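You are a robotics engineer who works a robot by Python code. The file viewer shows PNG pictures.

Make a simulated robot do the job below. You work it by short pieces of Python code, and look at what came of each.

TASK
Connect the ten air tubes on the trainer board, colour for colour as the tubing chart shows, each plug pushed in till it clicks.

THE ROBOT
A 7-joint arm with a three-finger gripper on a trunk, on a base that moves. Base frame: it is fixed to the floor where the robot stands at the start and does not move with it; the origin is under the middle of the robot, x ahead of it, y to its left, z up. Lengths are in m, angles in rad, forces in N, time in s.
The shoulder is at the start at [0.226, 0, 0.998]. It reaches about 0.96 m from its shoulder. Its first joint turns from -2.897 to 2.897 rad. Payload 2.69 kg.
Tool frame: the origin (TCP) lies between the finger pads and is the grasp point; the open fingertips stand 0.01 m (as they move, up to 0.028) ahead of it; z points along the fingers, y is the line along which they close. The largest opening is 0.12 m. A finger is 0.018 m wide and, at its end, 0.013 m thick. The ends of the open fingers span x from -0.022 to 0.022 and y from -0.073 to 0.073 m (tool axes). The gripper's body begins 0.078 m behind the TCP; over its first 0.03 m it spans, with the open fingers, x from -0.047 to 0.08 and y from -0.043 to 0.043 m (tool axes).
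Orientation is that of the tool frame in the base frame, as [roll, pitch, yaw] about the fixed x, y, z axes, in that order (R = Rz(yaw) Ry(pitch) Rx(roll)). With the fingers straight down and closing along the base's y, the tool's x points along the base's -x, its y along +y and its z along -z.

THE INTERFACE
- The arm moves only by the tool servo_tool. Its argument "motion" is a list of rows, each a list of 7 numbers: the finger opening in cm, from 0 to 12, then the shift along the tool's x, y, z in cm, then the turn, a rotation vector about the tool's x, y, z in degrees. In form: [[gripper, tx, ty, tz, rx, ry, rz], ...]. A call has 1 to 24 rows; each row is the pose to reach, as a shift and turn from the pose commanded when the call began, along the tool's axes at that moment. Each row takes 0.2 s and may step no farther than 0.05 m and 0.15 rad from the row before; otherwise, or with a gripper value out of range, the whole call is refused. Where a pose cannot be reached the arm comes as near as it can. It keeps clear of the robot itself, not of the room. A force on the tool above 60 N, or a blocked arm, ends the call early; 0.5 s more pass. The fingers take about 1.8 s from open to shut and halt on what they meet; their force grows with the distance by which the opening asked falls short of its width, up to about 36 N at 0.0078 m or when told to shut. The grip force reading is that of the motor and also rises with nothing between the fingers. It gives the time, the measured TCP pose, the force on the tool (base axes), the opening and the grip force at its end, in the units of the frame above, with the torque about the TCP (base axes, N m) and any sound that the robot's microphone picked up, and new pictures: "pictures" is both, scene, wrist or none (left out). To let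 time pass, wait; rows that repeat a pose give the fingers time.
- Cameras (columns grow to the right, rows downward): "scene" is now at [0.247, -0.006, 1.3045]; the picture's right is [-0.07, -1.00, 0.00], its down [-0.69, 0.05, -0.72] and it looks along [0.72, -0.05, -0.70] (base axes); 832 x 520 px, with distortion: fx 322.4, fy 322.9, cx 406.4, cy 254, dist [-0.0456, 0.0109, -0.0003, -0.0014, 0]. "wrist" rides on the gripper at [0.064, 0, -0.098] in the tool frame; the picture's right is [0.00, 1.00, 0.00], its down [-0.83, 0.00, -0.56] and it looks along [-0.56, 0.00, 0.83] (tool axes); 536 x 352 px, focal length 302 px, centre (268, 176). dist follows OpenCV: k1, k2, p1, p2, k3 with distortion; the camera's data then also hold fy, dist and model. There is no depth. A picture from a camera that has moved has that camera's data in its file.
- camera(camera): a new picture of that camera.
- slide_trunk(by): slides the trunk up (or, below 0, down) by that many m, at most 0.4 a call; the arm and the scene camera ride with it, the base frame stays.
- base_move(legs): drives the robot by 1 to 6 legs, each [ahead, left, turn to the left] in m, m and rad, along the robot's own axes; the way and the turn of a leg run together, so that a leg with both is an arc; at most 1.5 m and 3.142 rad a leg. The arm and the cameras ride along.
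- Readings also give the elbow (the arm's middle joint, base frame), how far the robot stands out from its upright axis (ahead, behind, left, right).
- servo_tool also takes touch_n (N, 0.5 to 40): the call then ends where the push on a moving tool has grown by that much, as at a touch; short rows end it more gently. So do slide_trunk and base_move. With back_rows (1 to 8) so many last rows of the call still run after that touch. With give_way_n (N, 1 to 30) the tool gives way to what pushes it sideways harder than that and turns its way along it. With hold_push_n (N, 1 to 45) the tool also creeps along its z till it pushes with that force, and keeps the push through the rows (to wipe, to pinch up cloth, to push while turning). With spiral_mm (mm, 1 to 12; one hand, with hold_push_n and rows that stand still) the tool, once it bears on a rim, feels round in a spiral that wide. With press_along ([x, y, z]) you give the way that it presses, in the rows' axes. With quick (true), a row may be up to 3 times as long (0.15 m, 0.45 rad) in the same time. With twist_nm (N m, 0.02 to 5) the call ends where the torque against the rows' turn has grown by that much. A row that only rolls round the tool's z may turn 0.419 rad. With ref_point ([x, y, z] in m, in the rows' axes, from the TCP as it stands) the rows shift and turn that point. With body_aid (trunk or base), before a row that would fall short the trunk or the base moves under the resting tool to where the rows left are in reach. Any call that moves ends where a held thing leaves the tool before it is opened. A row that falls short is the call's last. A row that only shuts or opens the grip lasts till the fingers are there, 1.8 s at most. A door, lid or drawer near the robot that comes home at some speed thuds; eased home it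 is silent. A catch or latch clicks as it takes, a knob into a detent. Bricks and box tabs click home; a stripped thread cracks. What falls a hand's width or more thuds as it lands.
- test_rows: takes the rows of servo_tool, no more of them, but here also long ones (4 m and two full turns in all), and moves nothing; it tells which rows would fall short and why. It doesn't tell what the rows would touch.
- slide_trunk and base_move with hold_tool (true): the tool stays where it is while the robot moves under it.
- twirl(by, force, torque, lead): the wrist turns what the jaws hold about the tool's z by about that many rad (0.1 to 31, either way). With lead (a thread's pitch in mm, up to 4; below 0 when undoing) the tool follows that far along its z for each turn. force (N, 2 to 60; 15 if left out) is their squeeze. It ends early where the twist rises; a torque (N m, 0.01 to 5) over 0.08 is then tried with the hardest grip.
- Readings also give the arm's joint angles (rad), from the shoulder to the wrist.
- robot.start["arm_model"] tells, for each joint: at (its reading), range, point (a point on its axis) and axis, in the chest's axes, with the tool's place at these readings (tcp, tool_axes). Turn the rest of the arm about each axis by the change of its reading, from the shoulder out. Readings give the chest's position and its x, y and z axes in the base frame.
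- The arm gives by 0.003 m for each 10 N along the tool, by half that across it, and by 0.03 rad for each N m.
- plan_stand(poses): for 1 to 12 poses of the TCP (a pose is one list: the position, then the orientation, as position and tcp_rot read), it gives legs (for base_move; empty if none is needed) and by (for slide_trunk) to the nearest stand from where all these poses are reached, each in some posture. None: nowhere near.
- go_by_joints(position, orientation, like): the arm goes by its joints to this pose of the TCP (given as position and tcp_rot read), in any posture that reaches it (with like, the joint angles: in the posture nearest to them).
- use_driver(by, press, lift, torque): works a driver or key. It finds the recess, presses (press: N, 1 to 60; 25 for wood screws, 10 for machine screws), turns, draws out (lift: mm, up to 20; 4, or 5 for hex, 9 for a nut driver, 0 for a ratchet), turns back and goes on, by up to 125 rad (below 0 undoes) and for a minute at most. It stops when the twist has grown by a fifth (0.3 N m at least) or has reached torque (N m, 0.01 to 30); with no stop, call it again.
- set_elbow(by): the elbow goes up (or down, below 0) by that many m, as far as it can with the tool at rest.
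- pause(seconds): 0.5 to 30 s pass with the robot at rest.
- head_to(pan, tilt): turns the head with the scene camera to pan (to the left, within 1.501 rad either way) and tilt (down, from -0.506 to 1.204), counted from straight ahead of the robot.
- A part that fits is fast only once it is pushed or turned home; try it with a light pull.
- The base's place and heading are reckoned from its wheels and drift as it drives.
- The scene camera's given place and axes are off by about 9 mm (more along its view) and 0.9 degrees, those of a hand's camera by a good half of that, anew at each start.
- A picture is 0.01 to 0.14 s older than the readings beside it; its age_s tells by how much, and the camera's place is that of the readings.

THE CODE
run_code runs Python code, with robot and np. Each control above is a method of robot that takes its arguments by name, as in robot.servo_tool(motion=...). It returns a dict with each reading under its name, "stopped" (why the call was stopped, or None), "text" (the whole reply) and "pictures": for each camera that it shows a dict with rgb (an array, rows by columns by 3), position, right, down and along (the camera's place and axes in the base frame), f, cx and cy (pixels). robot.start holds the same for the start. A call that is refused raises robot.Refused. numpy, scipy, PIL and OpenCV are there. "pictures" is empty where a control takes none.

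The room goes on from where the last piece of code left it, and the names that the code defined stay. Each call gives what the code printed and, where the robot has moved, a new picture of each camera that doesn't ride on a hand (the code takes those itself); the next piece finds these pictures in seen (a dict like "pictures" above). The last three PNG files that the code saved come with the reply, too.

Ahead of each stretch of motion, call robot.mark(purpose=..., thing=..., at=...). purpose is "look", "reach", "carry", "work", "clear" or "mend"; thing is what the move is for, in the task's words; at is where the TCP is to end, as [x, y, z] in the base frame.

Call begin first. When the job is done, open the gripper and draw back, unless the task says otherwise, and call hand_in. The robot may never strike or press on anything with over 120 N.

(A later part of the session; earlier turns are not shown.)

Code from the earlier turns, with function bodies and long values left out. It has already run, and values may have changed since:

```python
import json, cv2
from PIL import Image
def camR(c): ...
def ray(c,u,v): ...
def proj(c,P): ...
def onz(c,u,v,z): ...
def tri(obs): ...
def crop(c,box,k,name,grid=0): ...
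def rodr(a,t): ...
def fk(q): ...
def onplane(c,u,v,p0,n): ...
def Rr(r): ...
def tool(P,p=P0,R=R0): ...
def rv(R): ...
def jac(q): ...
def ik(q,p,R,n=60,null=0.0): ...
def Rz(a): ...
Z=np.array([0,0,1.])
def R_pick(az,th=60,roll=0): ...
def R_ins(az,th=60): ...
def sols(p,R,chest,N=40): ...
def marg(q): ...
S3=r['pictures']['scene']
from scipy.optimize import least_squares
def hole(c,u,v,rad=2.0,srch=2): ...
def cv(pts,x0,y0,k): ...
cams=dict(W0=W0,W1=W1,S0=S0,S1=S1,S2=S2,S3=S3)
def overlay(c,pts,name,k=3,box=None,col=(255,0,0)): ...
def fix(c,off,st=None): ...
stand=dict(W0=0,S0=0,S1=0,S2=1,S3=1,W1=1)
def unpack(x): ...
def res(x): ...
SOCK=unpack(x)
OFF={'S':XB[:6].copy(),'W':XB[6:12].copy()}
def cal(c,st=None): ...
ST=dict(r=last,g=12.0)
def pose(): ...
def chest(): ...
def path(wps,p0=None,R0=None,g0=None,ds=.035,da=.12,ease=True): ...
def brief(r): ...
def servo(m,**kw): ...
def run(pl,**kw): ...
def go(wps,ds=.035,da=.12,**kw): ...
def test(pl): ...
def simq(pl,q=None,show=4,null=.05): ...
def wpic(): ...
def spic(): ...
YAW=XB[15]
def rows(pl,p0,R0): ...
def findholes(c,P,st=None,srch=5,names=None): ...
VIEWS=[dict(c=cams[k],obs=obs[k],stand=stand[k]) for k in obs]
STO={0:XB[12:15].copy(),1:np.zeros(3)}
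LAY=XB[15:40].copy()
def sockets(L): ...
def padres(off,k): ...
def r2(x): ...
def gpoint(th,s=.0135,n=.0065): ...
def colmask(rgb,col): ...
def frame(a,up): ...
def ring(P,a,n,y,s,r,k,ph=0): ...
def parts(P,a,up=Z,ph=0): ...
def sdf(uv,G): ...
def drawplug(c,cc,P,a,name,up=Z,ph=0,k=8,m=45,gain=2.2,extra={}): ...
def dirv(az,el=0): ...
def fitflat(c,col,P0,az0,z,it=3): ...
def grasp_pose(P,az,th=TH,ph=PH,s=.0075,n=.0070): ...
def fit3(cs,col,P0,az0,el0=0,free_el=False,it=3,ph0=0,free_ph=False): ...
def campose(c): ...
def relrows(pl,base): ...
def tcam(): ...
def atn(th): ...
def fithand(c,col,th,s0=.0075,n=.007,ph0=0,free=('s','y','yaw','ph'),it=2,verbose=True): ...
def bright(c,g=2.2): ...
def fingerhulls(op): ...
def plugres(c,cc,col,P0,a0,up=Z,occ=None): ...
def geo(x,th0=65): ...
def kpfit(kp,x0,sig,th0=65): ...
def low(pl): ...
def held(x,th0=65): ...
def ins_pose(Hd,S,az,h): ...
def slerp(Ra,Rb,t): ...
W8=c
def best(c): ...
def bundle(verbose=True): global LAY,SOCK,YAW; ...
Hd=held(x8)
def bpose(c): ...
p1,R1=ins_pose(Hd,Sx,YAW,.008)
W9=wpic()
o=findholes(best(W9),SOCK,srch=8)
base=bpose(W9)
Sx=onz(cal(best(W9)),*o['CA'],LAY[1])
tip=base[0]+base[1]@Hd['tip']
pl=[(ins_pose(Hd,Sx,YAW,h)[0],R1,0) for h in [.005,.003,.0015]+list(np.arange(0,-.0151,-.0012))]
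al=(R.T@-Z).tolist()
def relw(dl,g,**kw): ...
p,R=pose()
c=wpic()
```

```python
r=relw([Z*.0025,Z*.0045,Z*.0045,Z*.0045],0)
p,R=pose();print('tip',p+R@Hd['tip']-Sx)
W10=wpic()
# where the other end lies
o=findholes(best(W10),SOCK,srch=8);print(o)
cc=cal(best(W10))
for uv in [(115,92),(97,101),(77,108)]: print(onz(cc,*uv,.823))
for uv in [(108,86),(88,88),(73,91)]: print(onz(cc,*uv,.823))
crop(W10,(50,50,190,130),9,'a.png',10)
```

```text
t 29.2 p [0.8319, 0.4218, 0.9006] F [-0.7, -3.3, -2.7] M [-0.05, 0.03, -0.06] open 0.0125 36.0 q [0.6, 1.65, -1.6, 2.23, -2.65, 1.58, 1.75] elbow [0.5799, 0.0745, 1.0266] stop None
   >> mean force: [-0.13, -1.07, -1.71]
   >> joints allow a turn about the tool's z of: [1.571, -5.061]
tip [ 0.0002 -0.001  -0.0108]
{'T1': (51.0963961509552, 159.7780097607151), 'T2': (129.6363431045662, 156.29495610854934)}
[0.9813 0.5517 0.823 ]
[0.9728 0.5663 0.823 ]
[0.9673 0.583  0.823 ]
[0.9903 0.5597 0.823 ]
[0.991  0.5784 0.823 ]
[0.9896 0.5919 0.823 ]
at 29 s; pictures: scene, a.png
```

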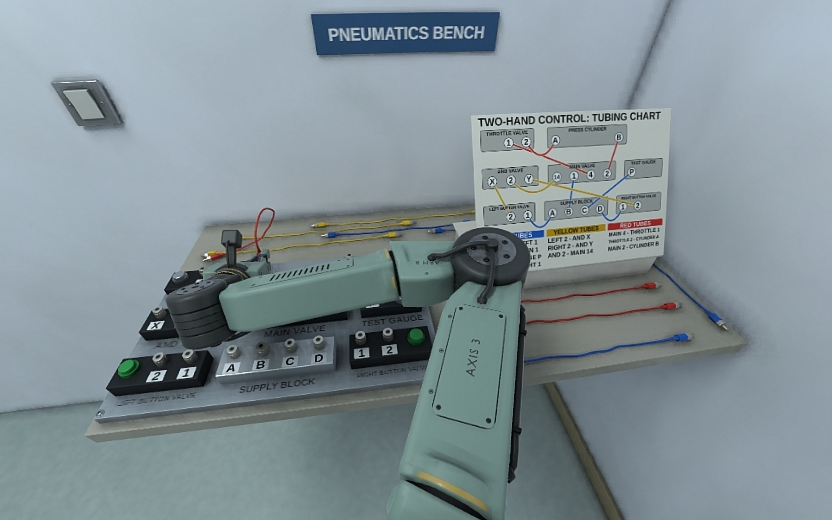

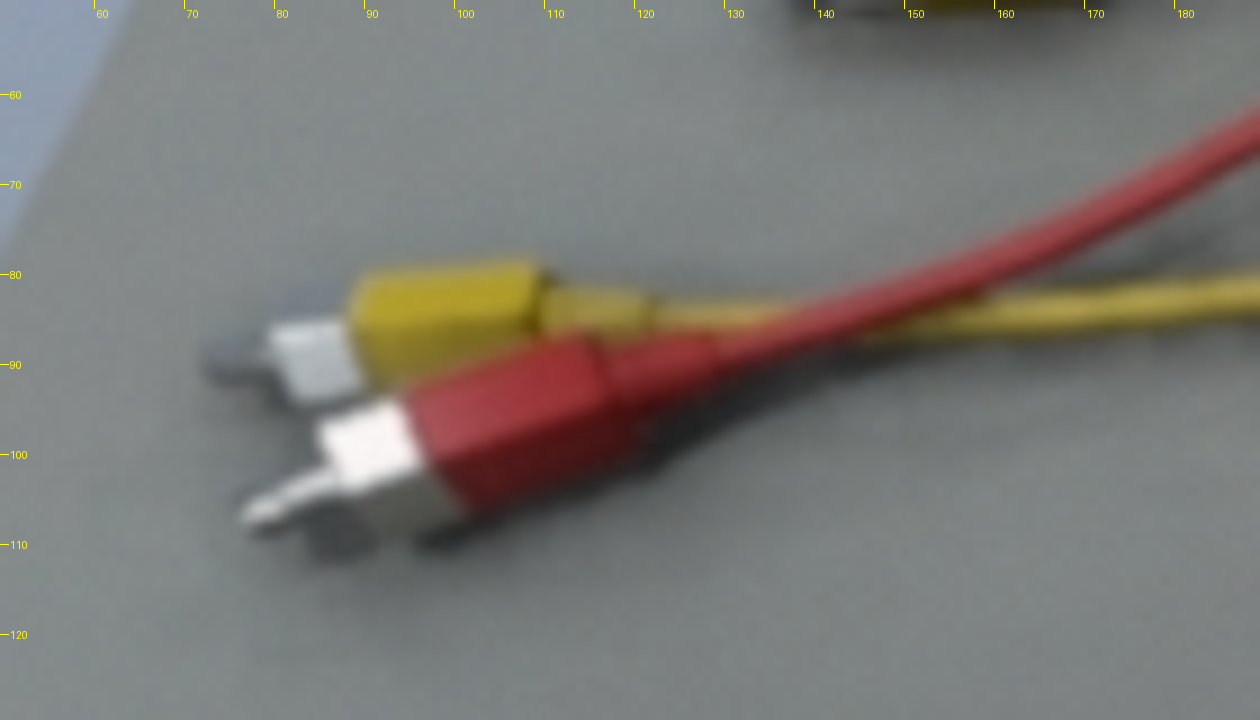

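```python
p,R=pose();p2=np.array([.74,.47,1.03]);R2=slerp(R,R_ins(YAW+.15,58),1)
robot.mark(purpose='clear',thing='red air tube plug in press cylinder A',at=p2.tolist())
relw([-Z*.0008],2.4)
go([(p+[-.035,.003,.018],R,2.4),(p2,R2,2.05)])
W11=wpic();crop(W11,(0,0,536,352),2.5,'a.png',20)
sc=spic();crop(sc,(170,170,350,320),7,'b.png',10)
```

```text
t 30.0 p [0.8315, 0.4204, 0.9009] F [0.7, -0.7, 0.9] M [0.0, 0.01, 0.03] open 0.0236 0.0 q [0.6, 1.65, -1.6, 2.22, -2.65, 1.58, 1.75] elbow [0.5799, 0.0745, 1.0266] stop None
   >> joints allow a turn about the tool's z of: [1.571, -5.061]
t 32.0 p [0.7398, 0.4728, 1.0301] F [0.0, -0.1, 0.2] M [0.02, -0.01, 0.01] open 0.0207 0.2 q [0.52, 1.84, -1.21, 2.29, -2.15, 1.74, 1.58] elbow [0.5792, 0.1063, 1.1121] stop None
   >> joints allow a turn about the tool's z of: [1.571, -4.712]
at 32 s; pictures: scene, a.png, b.png
```

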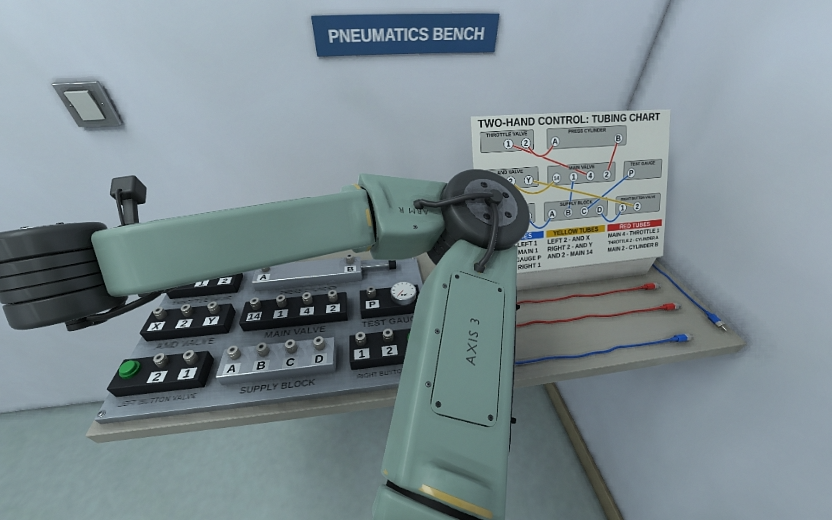

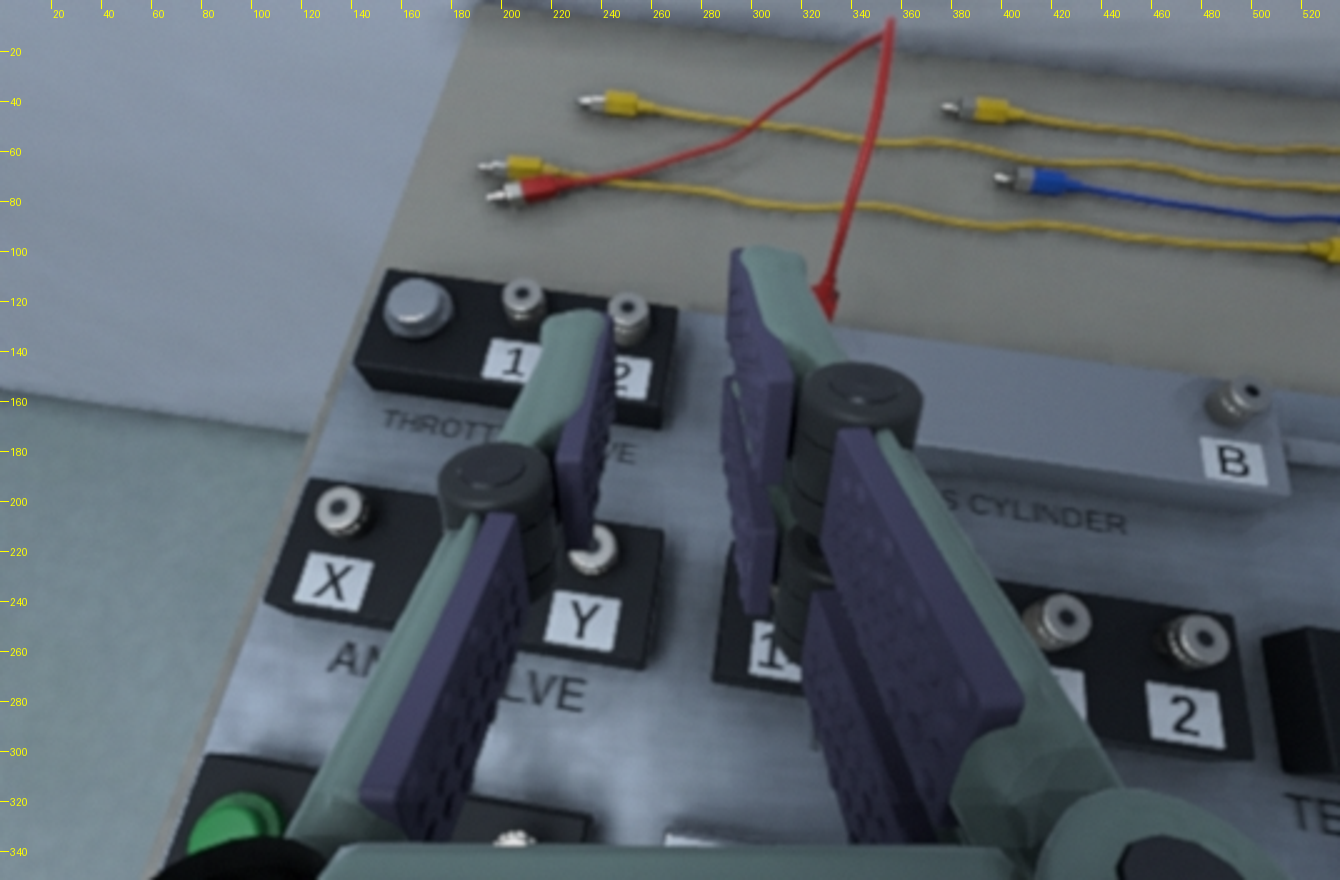

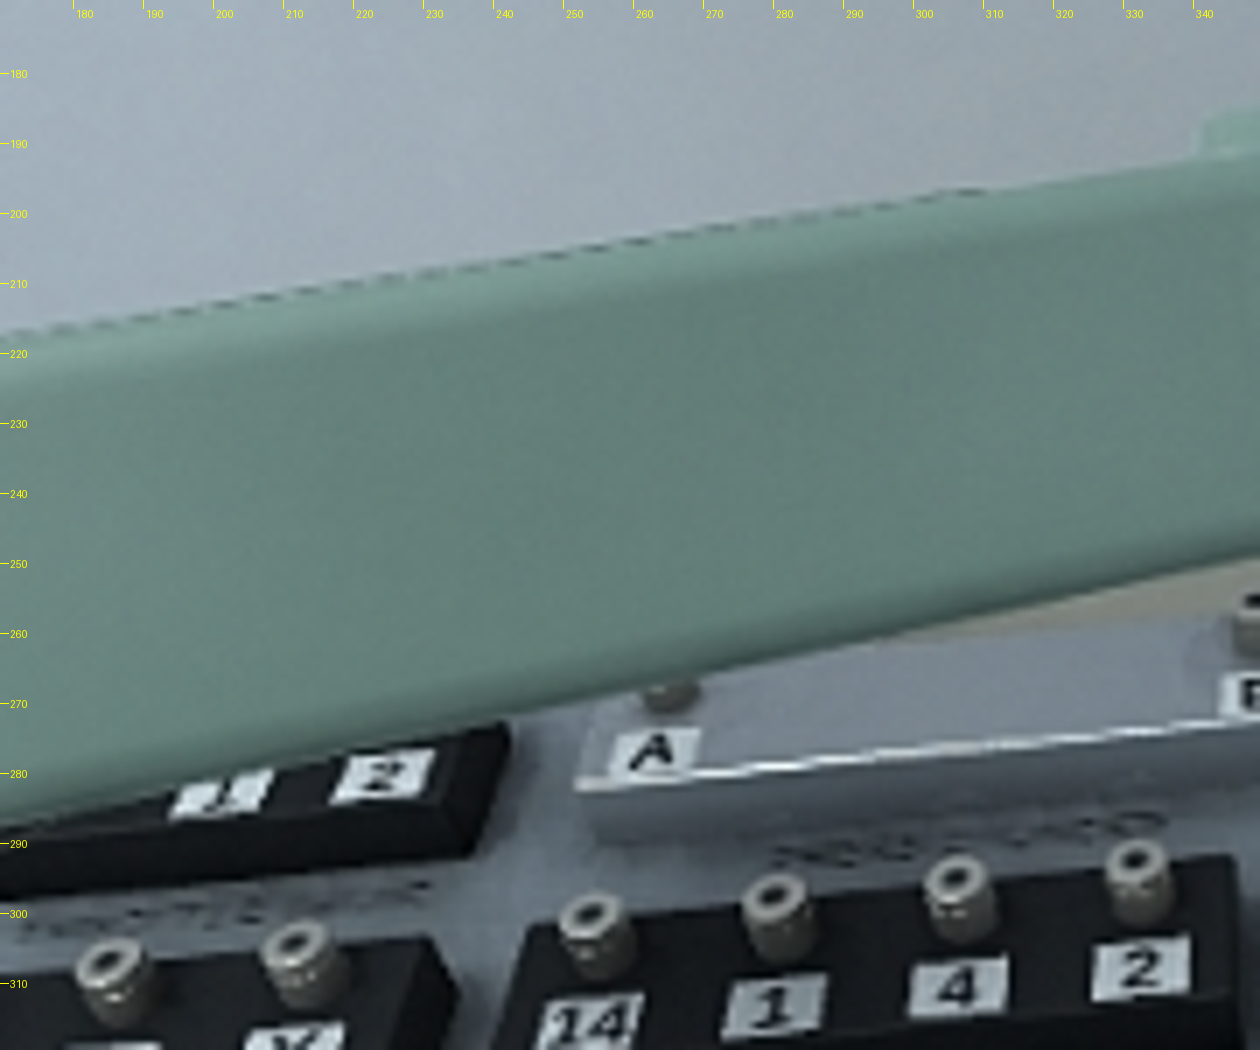

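```python
a=crop(S3,(440,90,760,360),2.5,'x.png');b=crop(sc,(440,90,760,360),2.5,'x.png')
im=Image.new('RGB',(1600,675));im.paste(a,(0,0));im.paste(b,(800,0));im.save('a.png')
for box in [(560,108,660,128),(600,215,665,255),(320,20,490,45),(600,290,690,345),(110,350,210,395)]:
    A_=cv2.cvtColor(S3['rgb'],cv2.COLOR_RGB2GRAY)[box[1]:box[3],box[0]:box[2]];B_=cv2.cvtColor(sc['rgb'],cv2.COLOR_RGB2GRAY)[box[1]-6:box[3]+6,box[0]-6:box[2]+6]
    m=cv2.matchTemplate(B_,A_,cv2.TM_CCOEFF_NORMED);j,i=np.unravel_index(m.argmax(),m.shape);print(box,i-6,j-6,m.max().round(2))
o=findholes(best(W11),SOCK,srch=6);print(o);VIEWS.append(dict(c=best(W11),obs=o,stand=1,b=1))
o=findholes(best(W10),SOCK,srch=6);VIEWS.append(dict(c=best(W10),obs=o,stand=1,b=1));bundle()
```

```text
(560, 108, 660, 128) -1 2 0.93
(600, 215, 665, 255) -1 1 0.85
(320, 20, 490, 45) 0 2 0.98
(600, 290, 690, 345) -1 1 0.97
(110, 350, 210, 395) 1 1 0.67
{'X': (134.79179411569015, 202.52022628022573), 'M4': (426.1557347157644, 246.72760282269095), 'M2': (481.3907392478039, 254.9590259832426), 'T1': (208.44133359337832, 116.73021505714138), 'T2': (250.58199538556312, 122.37017159831255), 'CB': (500.42792082017667, 155.78965490354622)}
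S [ 0.0059 -0.0083  0.0088  0.0021  0.0112  0.0144] 
W [-0.0001 -0.0009 -0.0064 -0.0059  0.0012 -0.0021] sd [0.0003 0.0004 0.0012 0.0015 0.0012 0.001 ] 
lay [-0.0938  0.8767  0.6097  0.7128  0.8162] sd [0.0014 0.0013 0.001  0.0011 0.0013] 
 [0.6198 0.5746 0.5073 0.4624 0.4172 0.3721 0.3045 0.2595 0.6651 0.6169 0.5698 0.4947 0.4476 0.4006 0.3535 0.2815 0.6199 0.5749 0.4978 0.3215] {0: array([ 0.0024,  0.0003, -0.0047]), 1: array([0., 0., 0.])}
[ 0.0008  0.0003  0.0002 -0.0013 -0.0006  0.0001] {'X': [-0.1, 0.0], 'M4': [0.1, -0.1], 'M2': [-0.0, 0.0], 'T1': [0.1, -0.0], 'T2': [0.1, -0.0], 'CB': [-0.1, 0.0]}
[ 0.0001  0.0005 -0.0001 -0.0004 -0.0001  0.0001] {'T1': [-0.0, -0.0], 'T2': [0.0, 0.0]}
at 32 s; pictures: x.png, a.png
```

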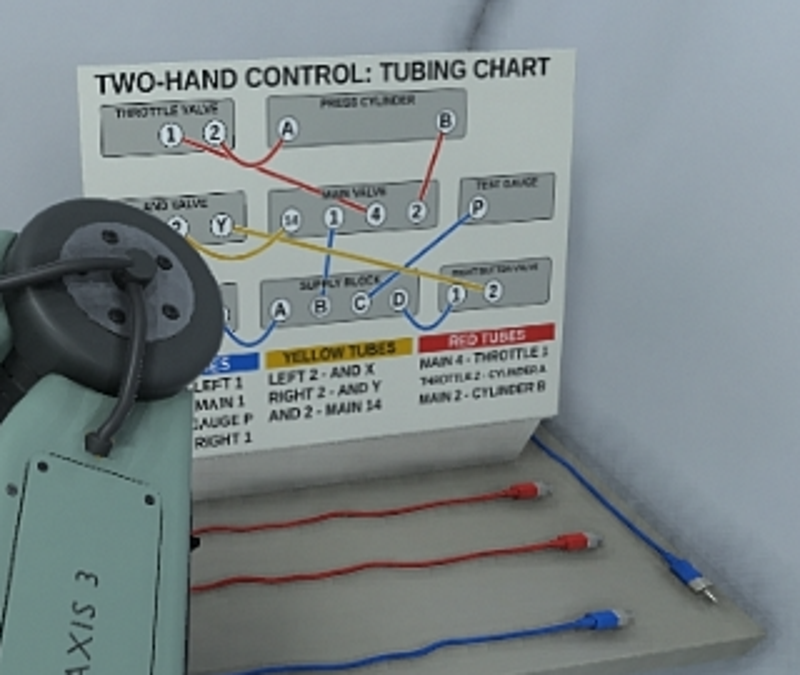

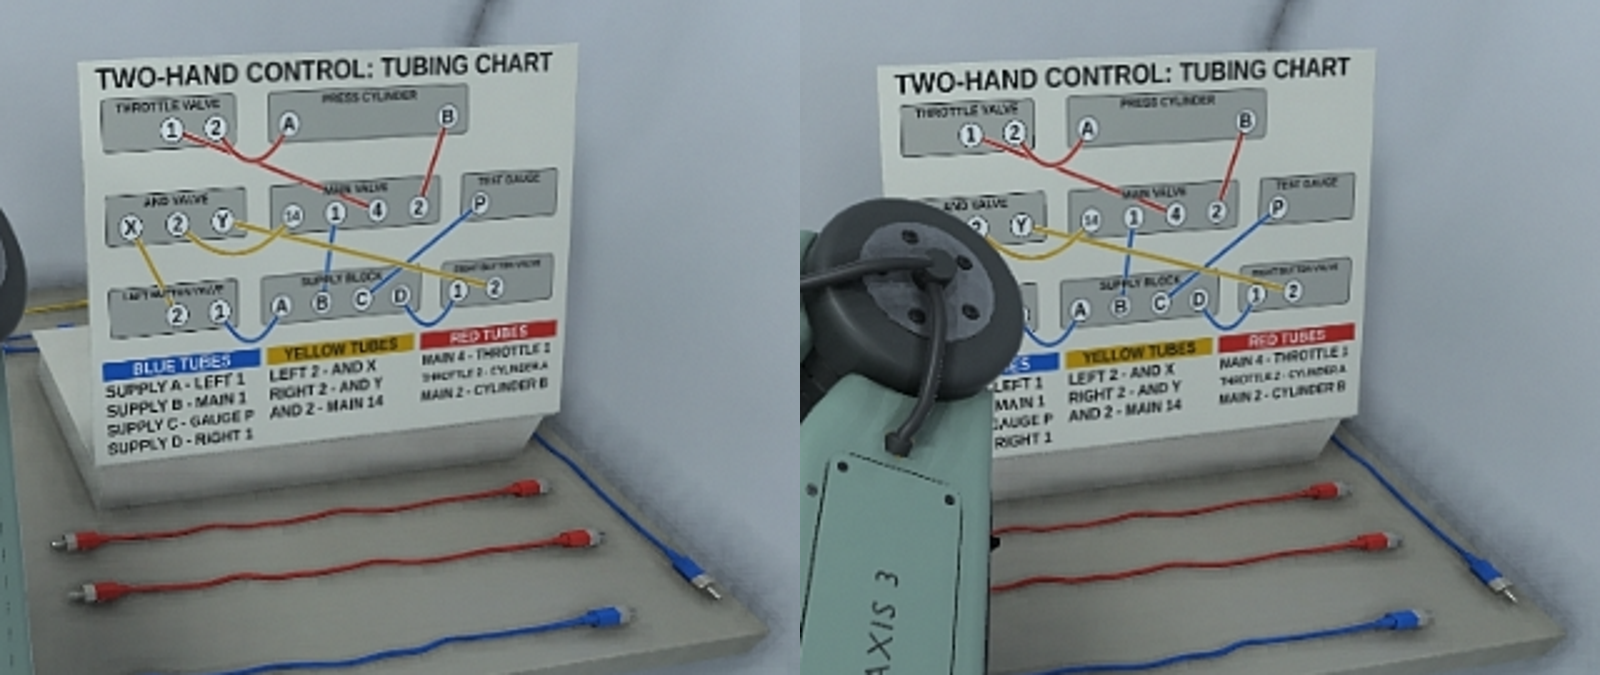

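```python
def vcam(V): c=V['c'];return fix(c,(OFF['S'] if 'dist' in c else OFF['W'])+V['d'],STO[V['stand']])
c11,c10=vcam(VIEWS[-2]),vcam(VIEWS[-1])
def ridge(c,col,us,v0,v1):
    f=c['rgb'].astype(float);m=np.clip(colmask(c['rgb'],col)-8,0,None)
    if col=='r': m=m*(f[...,1]<.7*f[...,0])
    out=[]
    for u in us:
        w=m[v0:v1,u];k=w.argmax();sl=np.arange(max(k-4,0),min(k+5,len(w)));out.append((u,v0+(w[sl]*sl).sum()/w[sl].sum()))
    return np.array(out)
A_=ridge(W10,'r',range(130,250,3),0,100);B_=ridge(W11,'r',range(224,338,1),0,80)
for u,v in A_[::3]:
    best_=min((tri([(c10,u,v),(c11,*b)]) for b in B_),key=lambda t:t[1][0]);print(u,best_)
print('rear red',tri([(c10,117.5,92.5),(c11,220.5,74)]),'tip',tri([(c10,77,107),(c11,194,78.5)]))
print('rear yel',tri([(c10,108.5,85),(c11,215,67)]),'tip',tri([(c10,72,90),(c11,190.5,66)]))
crop(W11,(180,40,260,100),14,'a.png',10)
```

```text
130.0 (array([0.9792, 0.5366, 0.8257]), [0.0001, 0.0001])
139.0 (array([0.9804, 0.5285, 0.8261]), [0.0001, 0.0001])
148.0 (array([0.9822, 0.5206, 0.8262]), [0.0, 0.0])
157.0 (array([0.9841, 0.5125, 0.8266]), [0.0, 0.0])
166.0 (array([0.9871, 0.5046, 0.8272]), [0.0001, 0.0001])
175.0 (array([0.9877, 0.4952, 0.8305]), [0.0002, 0.0002])
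184.0 (array([0.9913, 0.4872, 0.8313]), [0.0, 0.0])
193.0 (array([0.995 , 0.4792, 0.832 ]), [0.0002, 0.0002])
202.0 (array([0.9984, 0.4711, 0.8326]), [0.0003, 0.0003])
211.0 (array([0.9991, 0.4621, 0.8358]), [0.0, 0.0])
220.0 (array([1.0003, 0.4531, 0.8401]), [0.0001, 0.0001])
229.0 (array([1.0039, 0.4443, 0.8446]), [0.0001, 0.0001])
238.0 (array([1.0033, 0.4342, 0.8576]), [0.0002, 0.0002])
247.0 (array([1.0029, 0.4254, 0.8671]), [0.0003, 0.0003])
rear red (array([0.9768, 0.5478, 0.8249]), [0.0003, 0.0003]) tip (array([0.9674, 0.5829, 0.8234]), [0.0001, 0.0001])
rear yel (array([0.9861, 0.5564, 0.8269]), [0.0001, 0.0001]) tip (array([0.9862, 0.59  , 0.8263]), [0.0001, 0.0001])
at 32 s; pictures: a.png
```

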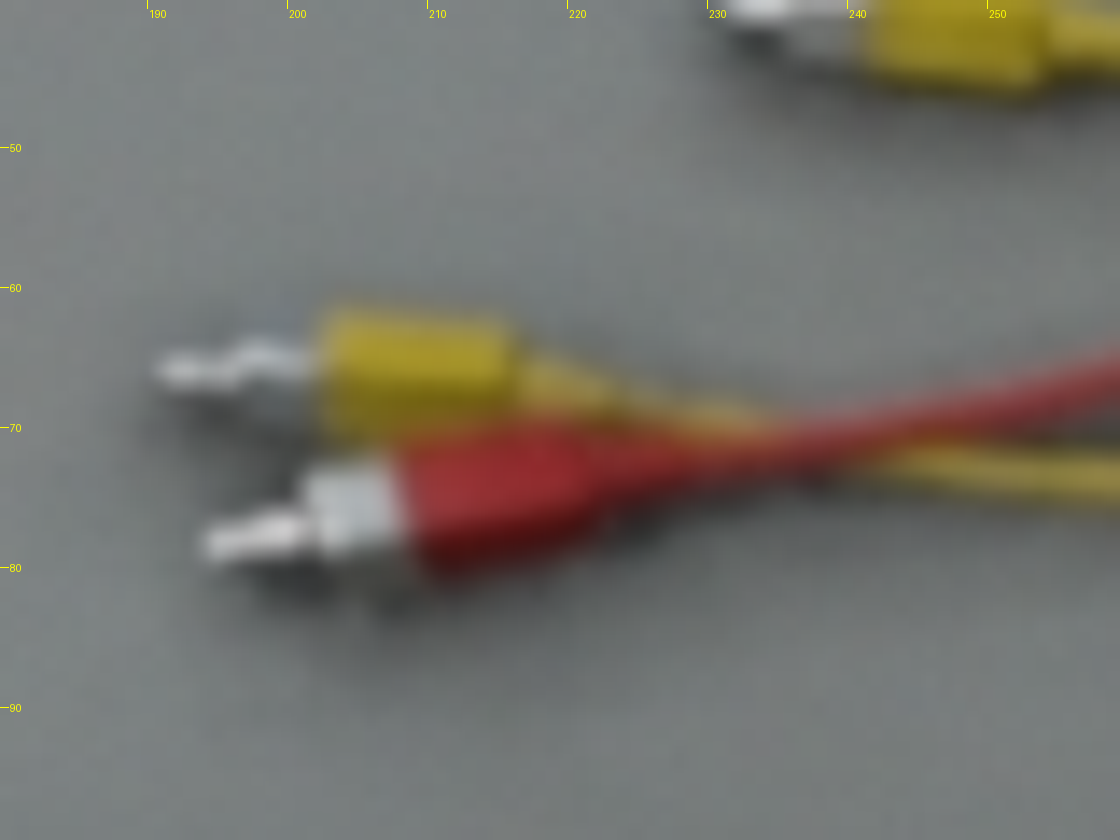

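```python
C={k:cal(cams[k],STO[stand[k]]) for k in cams}
print('sign',tri([(C['S0'],431,16),(C['S3'],493,50)]),tri([(C['S0'],247,17),(C['S3'],317,54)]))
print('table BL',onz(cal(best(W8)),104,40,.818),onz(cal(best(W8)),530,19,.818),'left edge',onz(c11,121,176,.818),onz(c11,59,350,.818))
print('wall corner',tri([(C['S0'],600,70),(C['S3'],633,97)]),tri([(C['S0'],651.5,352),(C['S3'],746,342)]))
def simstand(pl,c,A=None,q=None,show=4,quiet=False):
    A=chest()[1] if A is None else A;q=np.array(ST['r']['joint angles']) if q is None else q;m=9;E=0;Qs=[]
    for i,(p,R,g) in enumerate(pl):
        q,e=ik(q,(p-c)@A,A.T@R,4,.05);q,e=ik(q,(p-c)@A,A.T@R,30);m=min(m,marg(q));E=max(E,e);Qs.append(q)
        if not quiet and(i%show==show-1 or i==len(pl)-1 or e>1e-3): J=fk(q)[2];print(i,p.round(3),q.round(2),'m',round(marg(q),2),'e',round(e,4),'elb',(A@J[3]+c).round(2),'wr',(A@J[5]+c).round(2))
    return m,E,Qs
Rn=R_pick(1.80,70,0);pn=np.array([.998,.465,.836])-Rn@gpoint(70,.014,.010);print(pn)
pg,Rg=grasp_pose(np.array([.95,.525,.824]),1.6)
p2,R2=ins_pose(Hd,SOCK['T2'],YAW+.2,-.011)
p,R=pose();c0,A0=chest()
for dx,dy in [(.11,0),(.13,-.05),(.11,.08)]:
    d=np.array([dx,dy,0])
    pl=path([([.92,.53,1.0],slerp(R,Rn,.6),2),(pn+[0,.02,.08],Rn),(pn,Rn),(pg,Rg),(pg+[-.02,0,.1],Rg),(p2+[0,0,.06],R2),(p2,R2)],p+d,R)
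    print(dx,dy);simstand(pl,c0+d,show=5)
```

```text
sign (array([ 1.0708, -0.1339,  1.2056]), [0.0007, 0.0007]) (array([1.0932, 0.2473, 1.2081]), [0.0002, 0.0002])
table BL [1.1301 0.6165 0.818 ] [1.0808 0.0936 0.818 ] left edge [0.822  0.6468 0.818 ] [0.6438 0.6589 0.818 ]
wall corner (array([ 1.0263, -0.524 ,  1.1049]), [0.0034, 0.0034]) (array([ 0.4892, -0.4478,  0.8148]), [0.0001, 0.0001])
[0.9987 0.4622 0.8598]
0.11 0
4 [0.877 0.517 1.022] [ 0.31  1.88 -1.24  1.91 -1.87  1.8   1.86] m 0.21 e 0.0 elb [0.71 0.17 1.12] wr [0.73 0.53 1.2 ]
9 [0.919 0.53  1.   ] [ 0.22  1.83 -1.26  1.51 -1.61  1.76  2.05] m 0.25 e 0.0 elb [0.73 0.2  1.11] wr [0.85 0.52 1.22]
14 [0.99  0.496 0.961] [ 0.2   1.73 -1.28  1.07 -1.39  1.72  2.09] m 0.29 e 0.0 elb [0.74 0.21 1.07] wr [0.99 0.44 1.19]
19 [0.984 0.487 0.854] [ 0.28  1.57 -1.36  1.13 -1.31  1.58  2.26] m 0.43 e 0.0 elb [0.74 0.18 1.01] wr [1.01 0.4  1.07]
24 [0.932 0.526 0.952] [ 0.27  1.72 -1.33  1.23 -1.13  1.62  2.52] m 0.39 e 0.0 elb [0.73 0.18 1.07] wr [0.97 0.44 1.17]
29 [0.898 0.519 0.957] [ 0.33  1.87 -1.39  1.55 -1.34  1.58  2.35] m 0.29 e 0.0 elb [0.72 0.17 1.12] wr [0.87 0.49 1.19]
34 [0.866 0.506 0.959] [ 0.4   1.95 -1.39  1.93 -1.64  1.57  2.23] m 0.21 e 0.0 elb [0.7  0.15 1.14] wr [0.75 0.51 1.17]
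39 [0.843 0.496 0.96 ] [ 0.46  1.96 -1.42  2.26 -2.05  1.59  2.09] m 0.2 e 0.0 elb [0.69 0.13 1.14] wr [0.66 0.49 1.11]
44 [0.838 0.493 0.915] [ 0.48  1.88 -1.64  2.45 -2.53  1.59  1.98] m 0.11 e 0.0 elb [0.7  0.12 1.11] wr [0.63 0.46 1.02]
45 [0.838 0.493 0.9  ] [ 0.47  1.85 -1.68  2.45 -2.57  1.6   1.99] m 0.11 e 0.0 elb [0.7  0.12 1.1 ] wr [0.63 0.46 1.  ]
0.13 -0.05
4 [0.885 0.5   1.022] [ 0.22  1.89 -1.26  1.87 -1.87  1.82  1.9 ] m 0.19 e 0.0 elb [0.74 0.16 1.13] wr [0.74 0.51 1.2 ]
9 [0.919 0.53  1.   ] [ 0.1   1.84 -1.28  1.47 -1.62  1.77  2.12] m 0.23 e 0.0 elb [0.75 0.19 1.11] wr [0.85 0.52 1.22]
14 [0.99  0.496 0.961] [ 0.12  1.73 -1.28  1.09 -1.4   1.7   2.19] m 0.3 e 0.0 elb [0.76 0.18 1.07] wr [0.99 0.44 1.19]
19 [0.984 0.487 0.854] [ 0.22  1.56 -1.36  1.17 -1.33  1.55  2.36] m 0.46 e 0.0 elb [0.76 0.15 1.01] wr [1.01 0.4  1.07]
24 [0.932 0.526 0.952] [ 0.19  1.72 -1.33  1.25 -1.16  1.59  2.61] m 0.4 e 0.0 elb [0.76 0.16 1.06] wr [0.97 0.44 1.17]
29 [0.898 0.519 0.957] [ 0.22  1.88 -1.41  1.53 -1.35  1.58  2.43] m 0.28 e 0.0 elb [0.74 0.16 1.12] wr [0.87 0.49 1.19]
34 [0.866 0.506 0.959] [ 0.25  1.97 -1.42  1.88 -1.64  1.6   2.32] m 0.19 e 0.0 elb [0.73 0.15 1.15] wr [0.75 0.51 1.17]
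39 [0.843 0.496 0.96 ] [ 0.29  1.99 -1.46  2.2  -2.02  1.65  2.17] m 0.17 e 0.0 elb [0.72 0.14 1.15] wr [0.66 0.49 1.11]
44 [0.838 0.493 0.915] [ 0.28  1.92 -1.67  2.39 -2.46  1.67  2.07] m 0.18 e 0.0 elb [0.74 0.13 1.12] wr [0.63 0.46 1.02]
45 [0.838 0.493 0.9  ] [ 0.27  1.89 -1.71  2.39 -2.5   1.68  2.08] m 0.17 e 0.0 elb [0.74 0.14 1.11] wr [0.63 0.46 1.  ]
0.11 0.08
4 [0.877 0.547 1.022] [ 0.45  1.85 -1.19  2.   -1.85  1.78  1.81] m 0.23 e 0.0 elb [0.7  0.21 1.11] wr [0.73 0.56 1.2 ]
9 [0.919 0.53  1.   ] [ 0.43  1.82 -1.22  1.65 -1.57  1.75  1.98] m 0.26 e 0.0 elb [0.71 0.21 1.1 ] wr [0.85 0.52 1.22]
14 [0.99  0.495 0.961] [ 0.38  1.74 -1.28  1.17 -1.34  1.73  2.02] m 0.28 e 0.0 elb [0.72 0.23 1.07] wr [0.99 0.44 1.19]
19 [0.984 0.487 0.854] [ 0.44  1.58 -1.39  1.2  -1.26  1.6   2.17] m 0.41 e 0.0 elb [0.72 0.2  1.01] wr [1.01 0.4  1.07]
24 [0.932 0.526 0.952] [ 0.45  1.74 -1.35  1.32 -1.07  1.63  2.43] m 0.37 e 0.0 elb [0.71 0.2  1.07] wr [0.97 0.44 1.17]
29 [0.898 0.519 0.957] [ 0.53  1.88 -1.37  1.67 -1.3   1.56  2.26] m 0.29 e 0.0 elb [0.69 0.18 1.12] wr [0.87 0.49 1.19]
34 [0.866 0.506 0.959] [ 0.64  1.93 -1.32  2.05 -1.63  1.53  2.14] m 0.23 e 0.0 elb [0.66 0.16 1.14] wr [0.75 0.51 1.17]
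39 [0.843 0.496 0.96 ] [ 0.74  1.92 -1.33  2.4  -2.05  1.52  1.98] m 0.17 e 0.0 elb [0.64 0.13 1.13] wr [0.66 0.49 1.11]
43 [0.838 0.493 0.947] [ 0.81  1.85 -1.47  2.57 -2.48  1.47  1.82] m 0.0 e 0.0024 elb [0.63 0.1  1.1 ] wr [0.63 0.46 1.05]
44 [0.838 0.493 0.915] [ 0.79  1.8  -1.58  2.57 -2.6   1.48  1.85] m 0.0 e 0.0081 elb [0.64 0.11 1.08] wr [0.63 0.46 1.02]
45 [0.838 0.493 0.9  ] [ 0.78  1.77 -1.63  2.57 -2.65  1.49  1.86] m 0.0 e 0.0087 elb [0.65 0.11 1.07] wr [0.63 0.46 1.  ]
at 32 s; pictures: none, as the robot has not moved
```

```python
def base(leg,**kw):
    r=robot.base_move(legs=[leg],**kw);ST['r']=r;brief(r);print(r['robot x, y, heading'],r['chest position'])
    k=max(STO)+1;STO[k]=STO[ST.get('stand',1)].copy();ST['stand']=k;return r
def tomap(p,st=None):
    st=STO[ST.get('stand',1)] if st is None else st;c0=np.array([.7,.35,0]);return Rz(st[2])@(np.array(p)-c0)+c0+[st[0],st[1],0]
def frommap(P,st=None):
    st=STO[ST.get('stand',1)] if st is None else st;c0=np.array([.7,.35,0]);return Rz(-st[2])@(np.array(P)-c0-[st[0],st[1],0])+c0
def socks(): return {n:frommap(P) for n,P in SOCK.items()}
def localize(cs,srch=7,add=True):
    """the stand's offset against the map, from the sockets seen in these pictures"""
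    k=ST['stand'];L=[]
    for c in cs:
        cb=c if 'dist' in c else best(c);o=findholes(cb,SOCK,STO[k],srch=srch if 'dist' not in c else 4);L.append((cb,o))
    L=[l for l in L if l[1]]
    def F(x): return np.concatenate([((proj(cal(cb,x),[SOCK[n] for n in o])-np.array(list(o.values())))/(1.5 if 'dist' in cb else 1)).ravel() for cb,o in L]+[(x-STO[k])/np.array([.01,.01,.01])])
    f=least_squares(F,STO[k],x_scale=.003,loss='soft_l1');STO[k]=f.x
    print('stand',k,f.x,'n',[list(o) for cb,o in L],'rms',np.sqrt((f.fun[:-3]**2).mean()).round(2),'max',np.abs(f.fun[:-3]).max().round(1))
    return L
robot.mark(purpose='reach',thing='red air tube near its loose plug',at=[.993,.483,.856])
r=base([.11,.005,0]);c=wpic();L=localize([c,r['pictures']['scene']])
Rn=R_pick(1.80,85,0);GN=np.array([0,0,.0225]);pn=frommap([.993,.483,.832])-Rn@GN
p,R=pose()
go([([.92,.535,1.0],slerp(R,Rn,.6),2.05),(pn+[0,.02,.065],Rn)])
W12=wpic();crop(W12,(0,0,536,352),2.5,'a.png',20)
```

```text
t 33.5 p [0.8488, 0.469, 1.0294] F [0.8, 0.5, -0.3] M [0.0, -0.03, 0.01] open 0.0207 0.1 q [0.52, 1.84, -1.21, 2.3, -2.15, 1.74, 1.58] elbow [0.6916, 0.1002, 1.1093] stop None
[0.1605, 0.2777, -0.063] [0.2865, 0.2716, 1.0015]
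stand 2 [-0.0002  0.0007  0.0005] n [['T2'], ['L2', 'L1', 'A', 'B', 'C', 'D', 'R1', 'X', 'A2', 'Y', 'M14', 'M1', 'M4', 'M2', 'P', 'T1', 'T2', 'CB']] rms 0.1 max 0.3
t 37.3 p [0.9945, 0.4994, 0.919] F [-0.2, 0.5, 0.2] M [0.0, 0.02, -0.01] open 0.0207 0.0 q [0.1, 1.74, -1.4, 0.99, -1.44, 1.76, 2.2] elbow [0.7389, 0.2411, 1.0669] stop None
   >> joints allow a turn about the tool's z of: [0.698, -5.061]
at 37 s; pictures: scene, a.png
```

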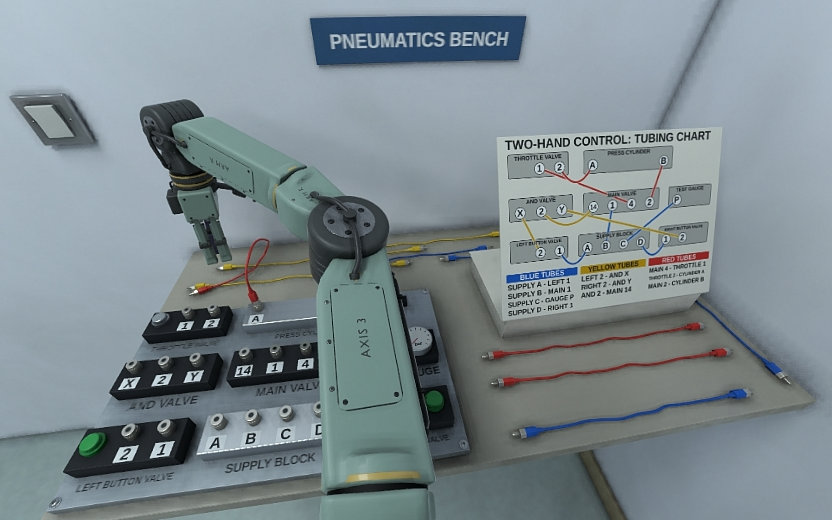

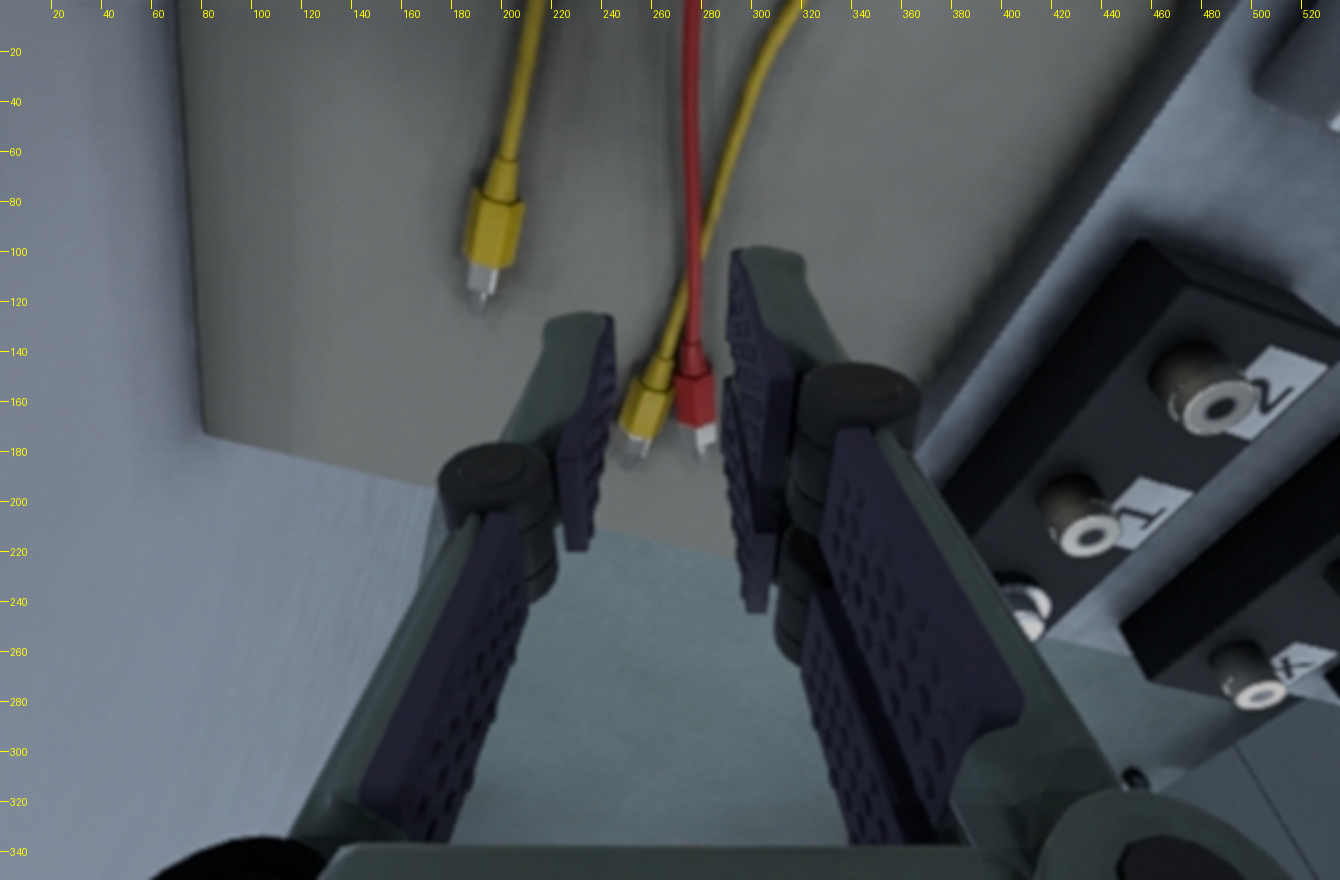

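```python
for cb,o in L:
    if 'dist' in cb: VIEWS.append(dict(c=cb,obs=o,stand=2))
o=findholes(best(W12),SOCK,STO[2],srch=7);print(o);VIEWS.append(dict(c=best(W12),obs=o,stand=2,b=1));bundle()
c12=vcam(VIEWS[-1]);c10=[vcam(V) for V in VIEWS if V['c']['rgb'] is W10['rgb']][0]
def ridgeh(c,col,vs,u0,u1):
    d=dict(rgb=c['rgb'].transpose(1,0,2));return ridge(d,col,vs,u0,u1)[:,::-1]
B_=ridgeh(W12,'r',range(0,135),265,290)
for u,v in ridge(W10,'r',range(140,215,10),0,100): print('red',min((tri([(c10,u,v),(c12,*b)]) for b in B_),key=lambda t:t[1][0]))
B_=ridgeh(W12,'y',range(0,95),281,330)
for u,v in ridge(W10,'y',range(170,230,10),70,95): print('yel',min((tri([(c10,u,v),(c12,*b)]) for b in B_),key=lambda t:t[1][0]))
x,e=fit3([best(W12)],'y',[1.043,.518,.824],1.5);print(x,e)
print(tri([(c12,197.5,76.5),(c10,168.5,43)]))
```

```text
{'T1': (436.6204351420286, 214.14702406765164), 'T2': (488.4245538429189, 163.1266359233394)}
S [ 0.0059 -0.0084  0.0083  0.0019  0.011   0.0143] 
W [-0.0002 -0.0009 -0.007  -0.0062  0.0013 -0.0023] sd [0.0003 0.0004 0.001  0.0014 0.0012 0.001 ] 
lay [-0.0936  0.8775  0.6094  0.7124  0.8156] sd [0.0014 0.0011 0.0009 0.001  0.0011] 
 [0.6195 0.5744 0.5071 0.4622 0.4171 0.372  0.3044 0.2595 0.6647 0.6166 0.5696 0.4945 0.4475 0.4005 0.3535 0.2815 0.6196 0.5747 0.4977 0.3215] {0: array([ 0.0026,  0.0005, -0.0046]), 1: array([0., 0., 0.]), 2: array([0.0006, 0.0004, 0.0014])}
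[ 0.      0.0002 -0.0002 -0.0007 -0.0002  0.0001] {'L2': [-0.1, 0.1], 'L1': [0.1, -0.1], 'A': [0.0, -0.1], 'B': [0.0, -0.0], 'C': [0.1, -0.1], 'D': [-0.1, 0.1], 'R1': [-0.1, -0.0], 'X': [-0.1, -0.0], 'A2': [-0.0, 0.1], 'Y': [0.0, 0.0], 'M14': [-0.1, 0.1], 'M1': [-0.1, -0.0], 'M4': [-0.0, 0.0], 'M2': [0.1, -0.1], 'P': [-0.1, 0.1], 'T1': [0.0, -0.1], 'T2': [0.1, -0.1], 'CB': [0.1, -0.1]}
[-0.0003 -0.0001 -0.0001 -0.0006 -0.0001 -0.0006] {'T1': [0.1, 0.1], 'T2': [-0.1, -0.1]}
red (array([0.9814, 0.5284, 0.8255]), [0.0001, 0.0001])
red (array([0.9834, 0.5196, 0.8257]), [0.0, 0.0])
red (array([0.9857, 0.5105, 0.8265]), [0.0, 0.0])
red (array([0.9882, 0.5012, 0.8277]), [0.0, 0.0])
red (array([0.9911, 0.4918, 0.8295]), [0.0, 0.0])
red (array([0.9941, 0.4823, 0.8316]), [0.0, 0.0])
red (array([0.9967, 0.4729, 0.8335]), [0.0001, 0.0001])
red (array([0.9992, 0.4634, 0.8353]), [0.0, 0.0])
yel (array([0.9833, 0.5029, 0.8216]), [0.0002, 0.0002])
yel (array([0.9831, 0.4939, 0.8213]), [0.0002, 0.0002])
yel (array([0.983 , 0.485 , 0.8211]), [0.0, 0.0])
yel (array([0.9826, 0.4761, 0.8211]), [0.0001, 0.0001])
yel (array([0.9821, 0.4667, 0.821 ]), [0.0001, 0.0001])
yel (array([0.9806, 0.4578, 0.821 ]), [0.0, 0.0])
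[1.0375 0.5056 0.8269 1.4953 0.0001 0.    ] 0.056684198909651755
(array([1.0401, 0.508 , 0.8232]), [0.0003, 0.0003])
at 37 s; pictures: none, as the robot has not moved
```

```python
ZT=.819
V=VIEWS[-1];cb=fix(V['c'],V['d'],STO[2]);bm=campose(cb)   # hand pose in the map, from this picture
Rn=R_pick(1.86,92,0);pn=np.array([.994,.4825,.8316])-Rn@GN
robot.mark(purpose='reach',thing='red air tube near its loose plug',at=pn.tolist())
r=servo(rows(path([(pn+[0,.002,.02],Rn,2.05),(pn,Rn,2.05)],*bm,ds=.02),*bm))
r=servo([[0,0,0,0,0,0,0]])
c=wpic();crop(bright(c,1.6),(188,40,348,260),4,'b.png',20)
robot.mark(purpose='mend',thing='red air tube: draw its loose plug clear of the yellow plug',at=(pn+[-.042,-.015,-.002]).tolist())
if r['opening']>.001:
    R3=R_pick(1.62,88,0)
    pl=path([(pn+[-.012,-.008,.018],Rn,0),(pn+[-.038,-.015,.016],R3,0),(pn+[-.042,-.015,-.002],R3,0)],pn,Rn,0,ds=.012)
    r=servo(rows(pl,pn,Rn))
W13=wpic();crop(W13,(0,0,536,352),2.5,'a.png',20)
```

```text
t 38.9 p [0.9932, 0.4827, 0.8534] F [-0.5, 0.1, 0.2] M [0.01, -0.03, 0.04] open 0.0207 0.0 q [0.13, 1.69, -1.5, 1.1, -1.53, 1.71, 2.19] elbow [0.7427, 0.2322, 1.0453] stop None
   >> joints allow a turn about the tool's z of: [0.698, -5.061]
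t 39.9 p [0.9934, 0.4825, 0.8556] F [0.7, 0.4, -0.1] M [0.01, -0.02, 0.0] open 0.0029 36.1 q [0.13, 1.69, -1.5, 1.1, -1.53, 1.71, 2.19] elbow [0.7427, 0.2322, 1.0453] stop None
   >> mean force: [-0.18, -0.13, -0.08]
   >> joints allow a turn about the tool's z of: [0.698, -5.061]
t 42.0 p [0.9517, 0.4667, 0.8521] F [-0.2, -0.6, 0.1] M [0.0, 0.03, -0.02] open 0.0029 36.0 q [0.29, 1.67, -1.46, 1.36, -1.48, 1.67, 2.54] elbow [0.733, 0.175, 1.0406] stop None
   >> joints allow a turn about the tool's z of: [0.349, -5.411]
at 42 s; pictures: scene, b.png, a.png
```

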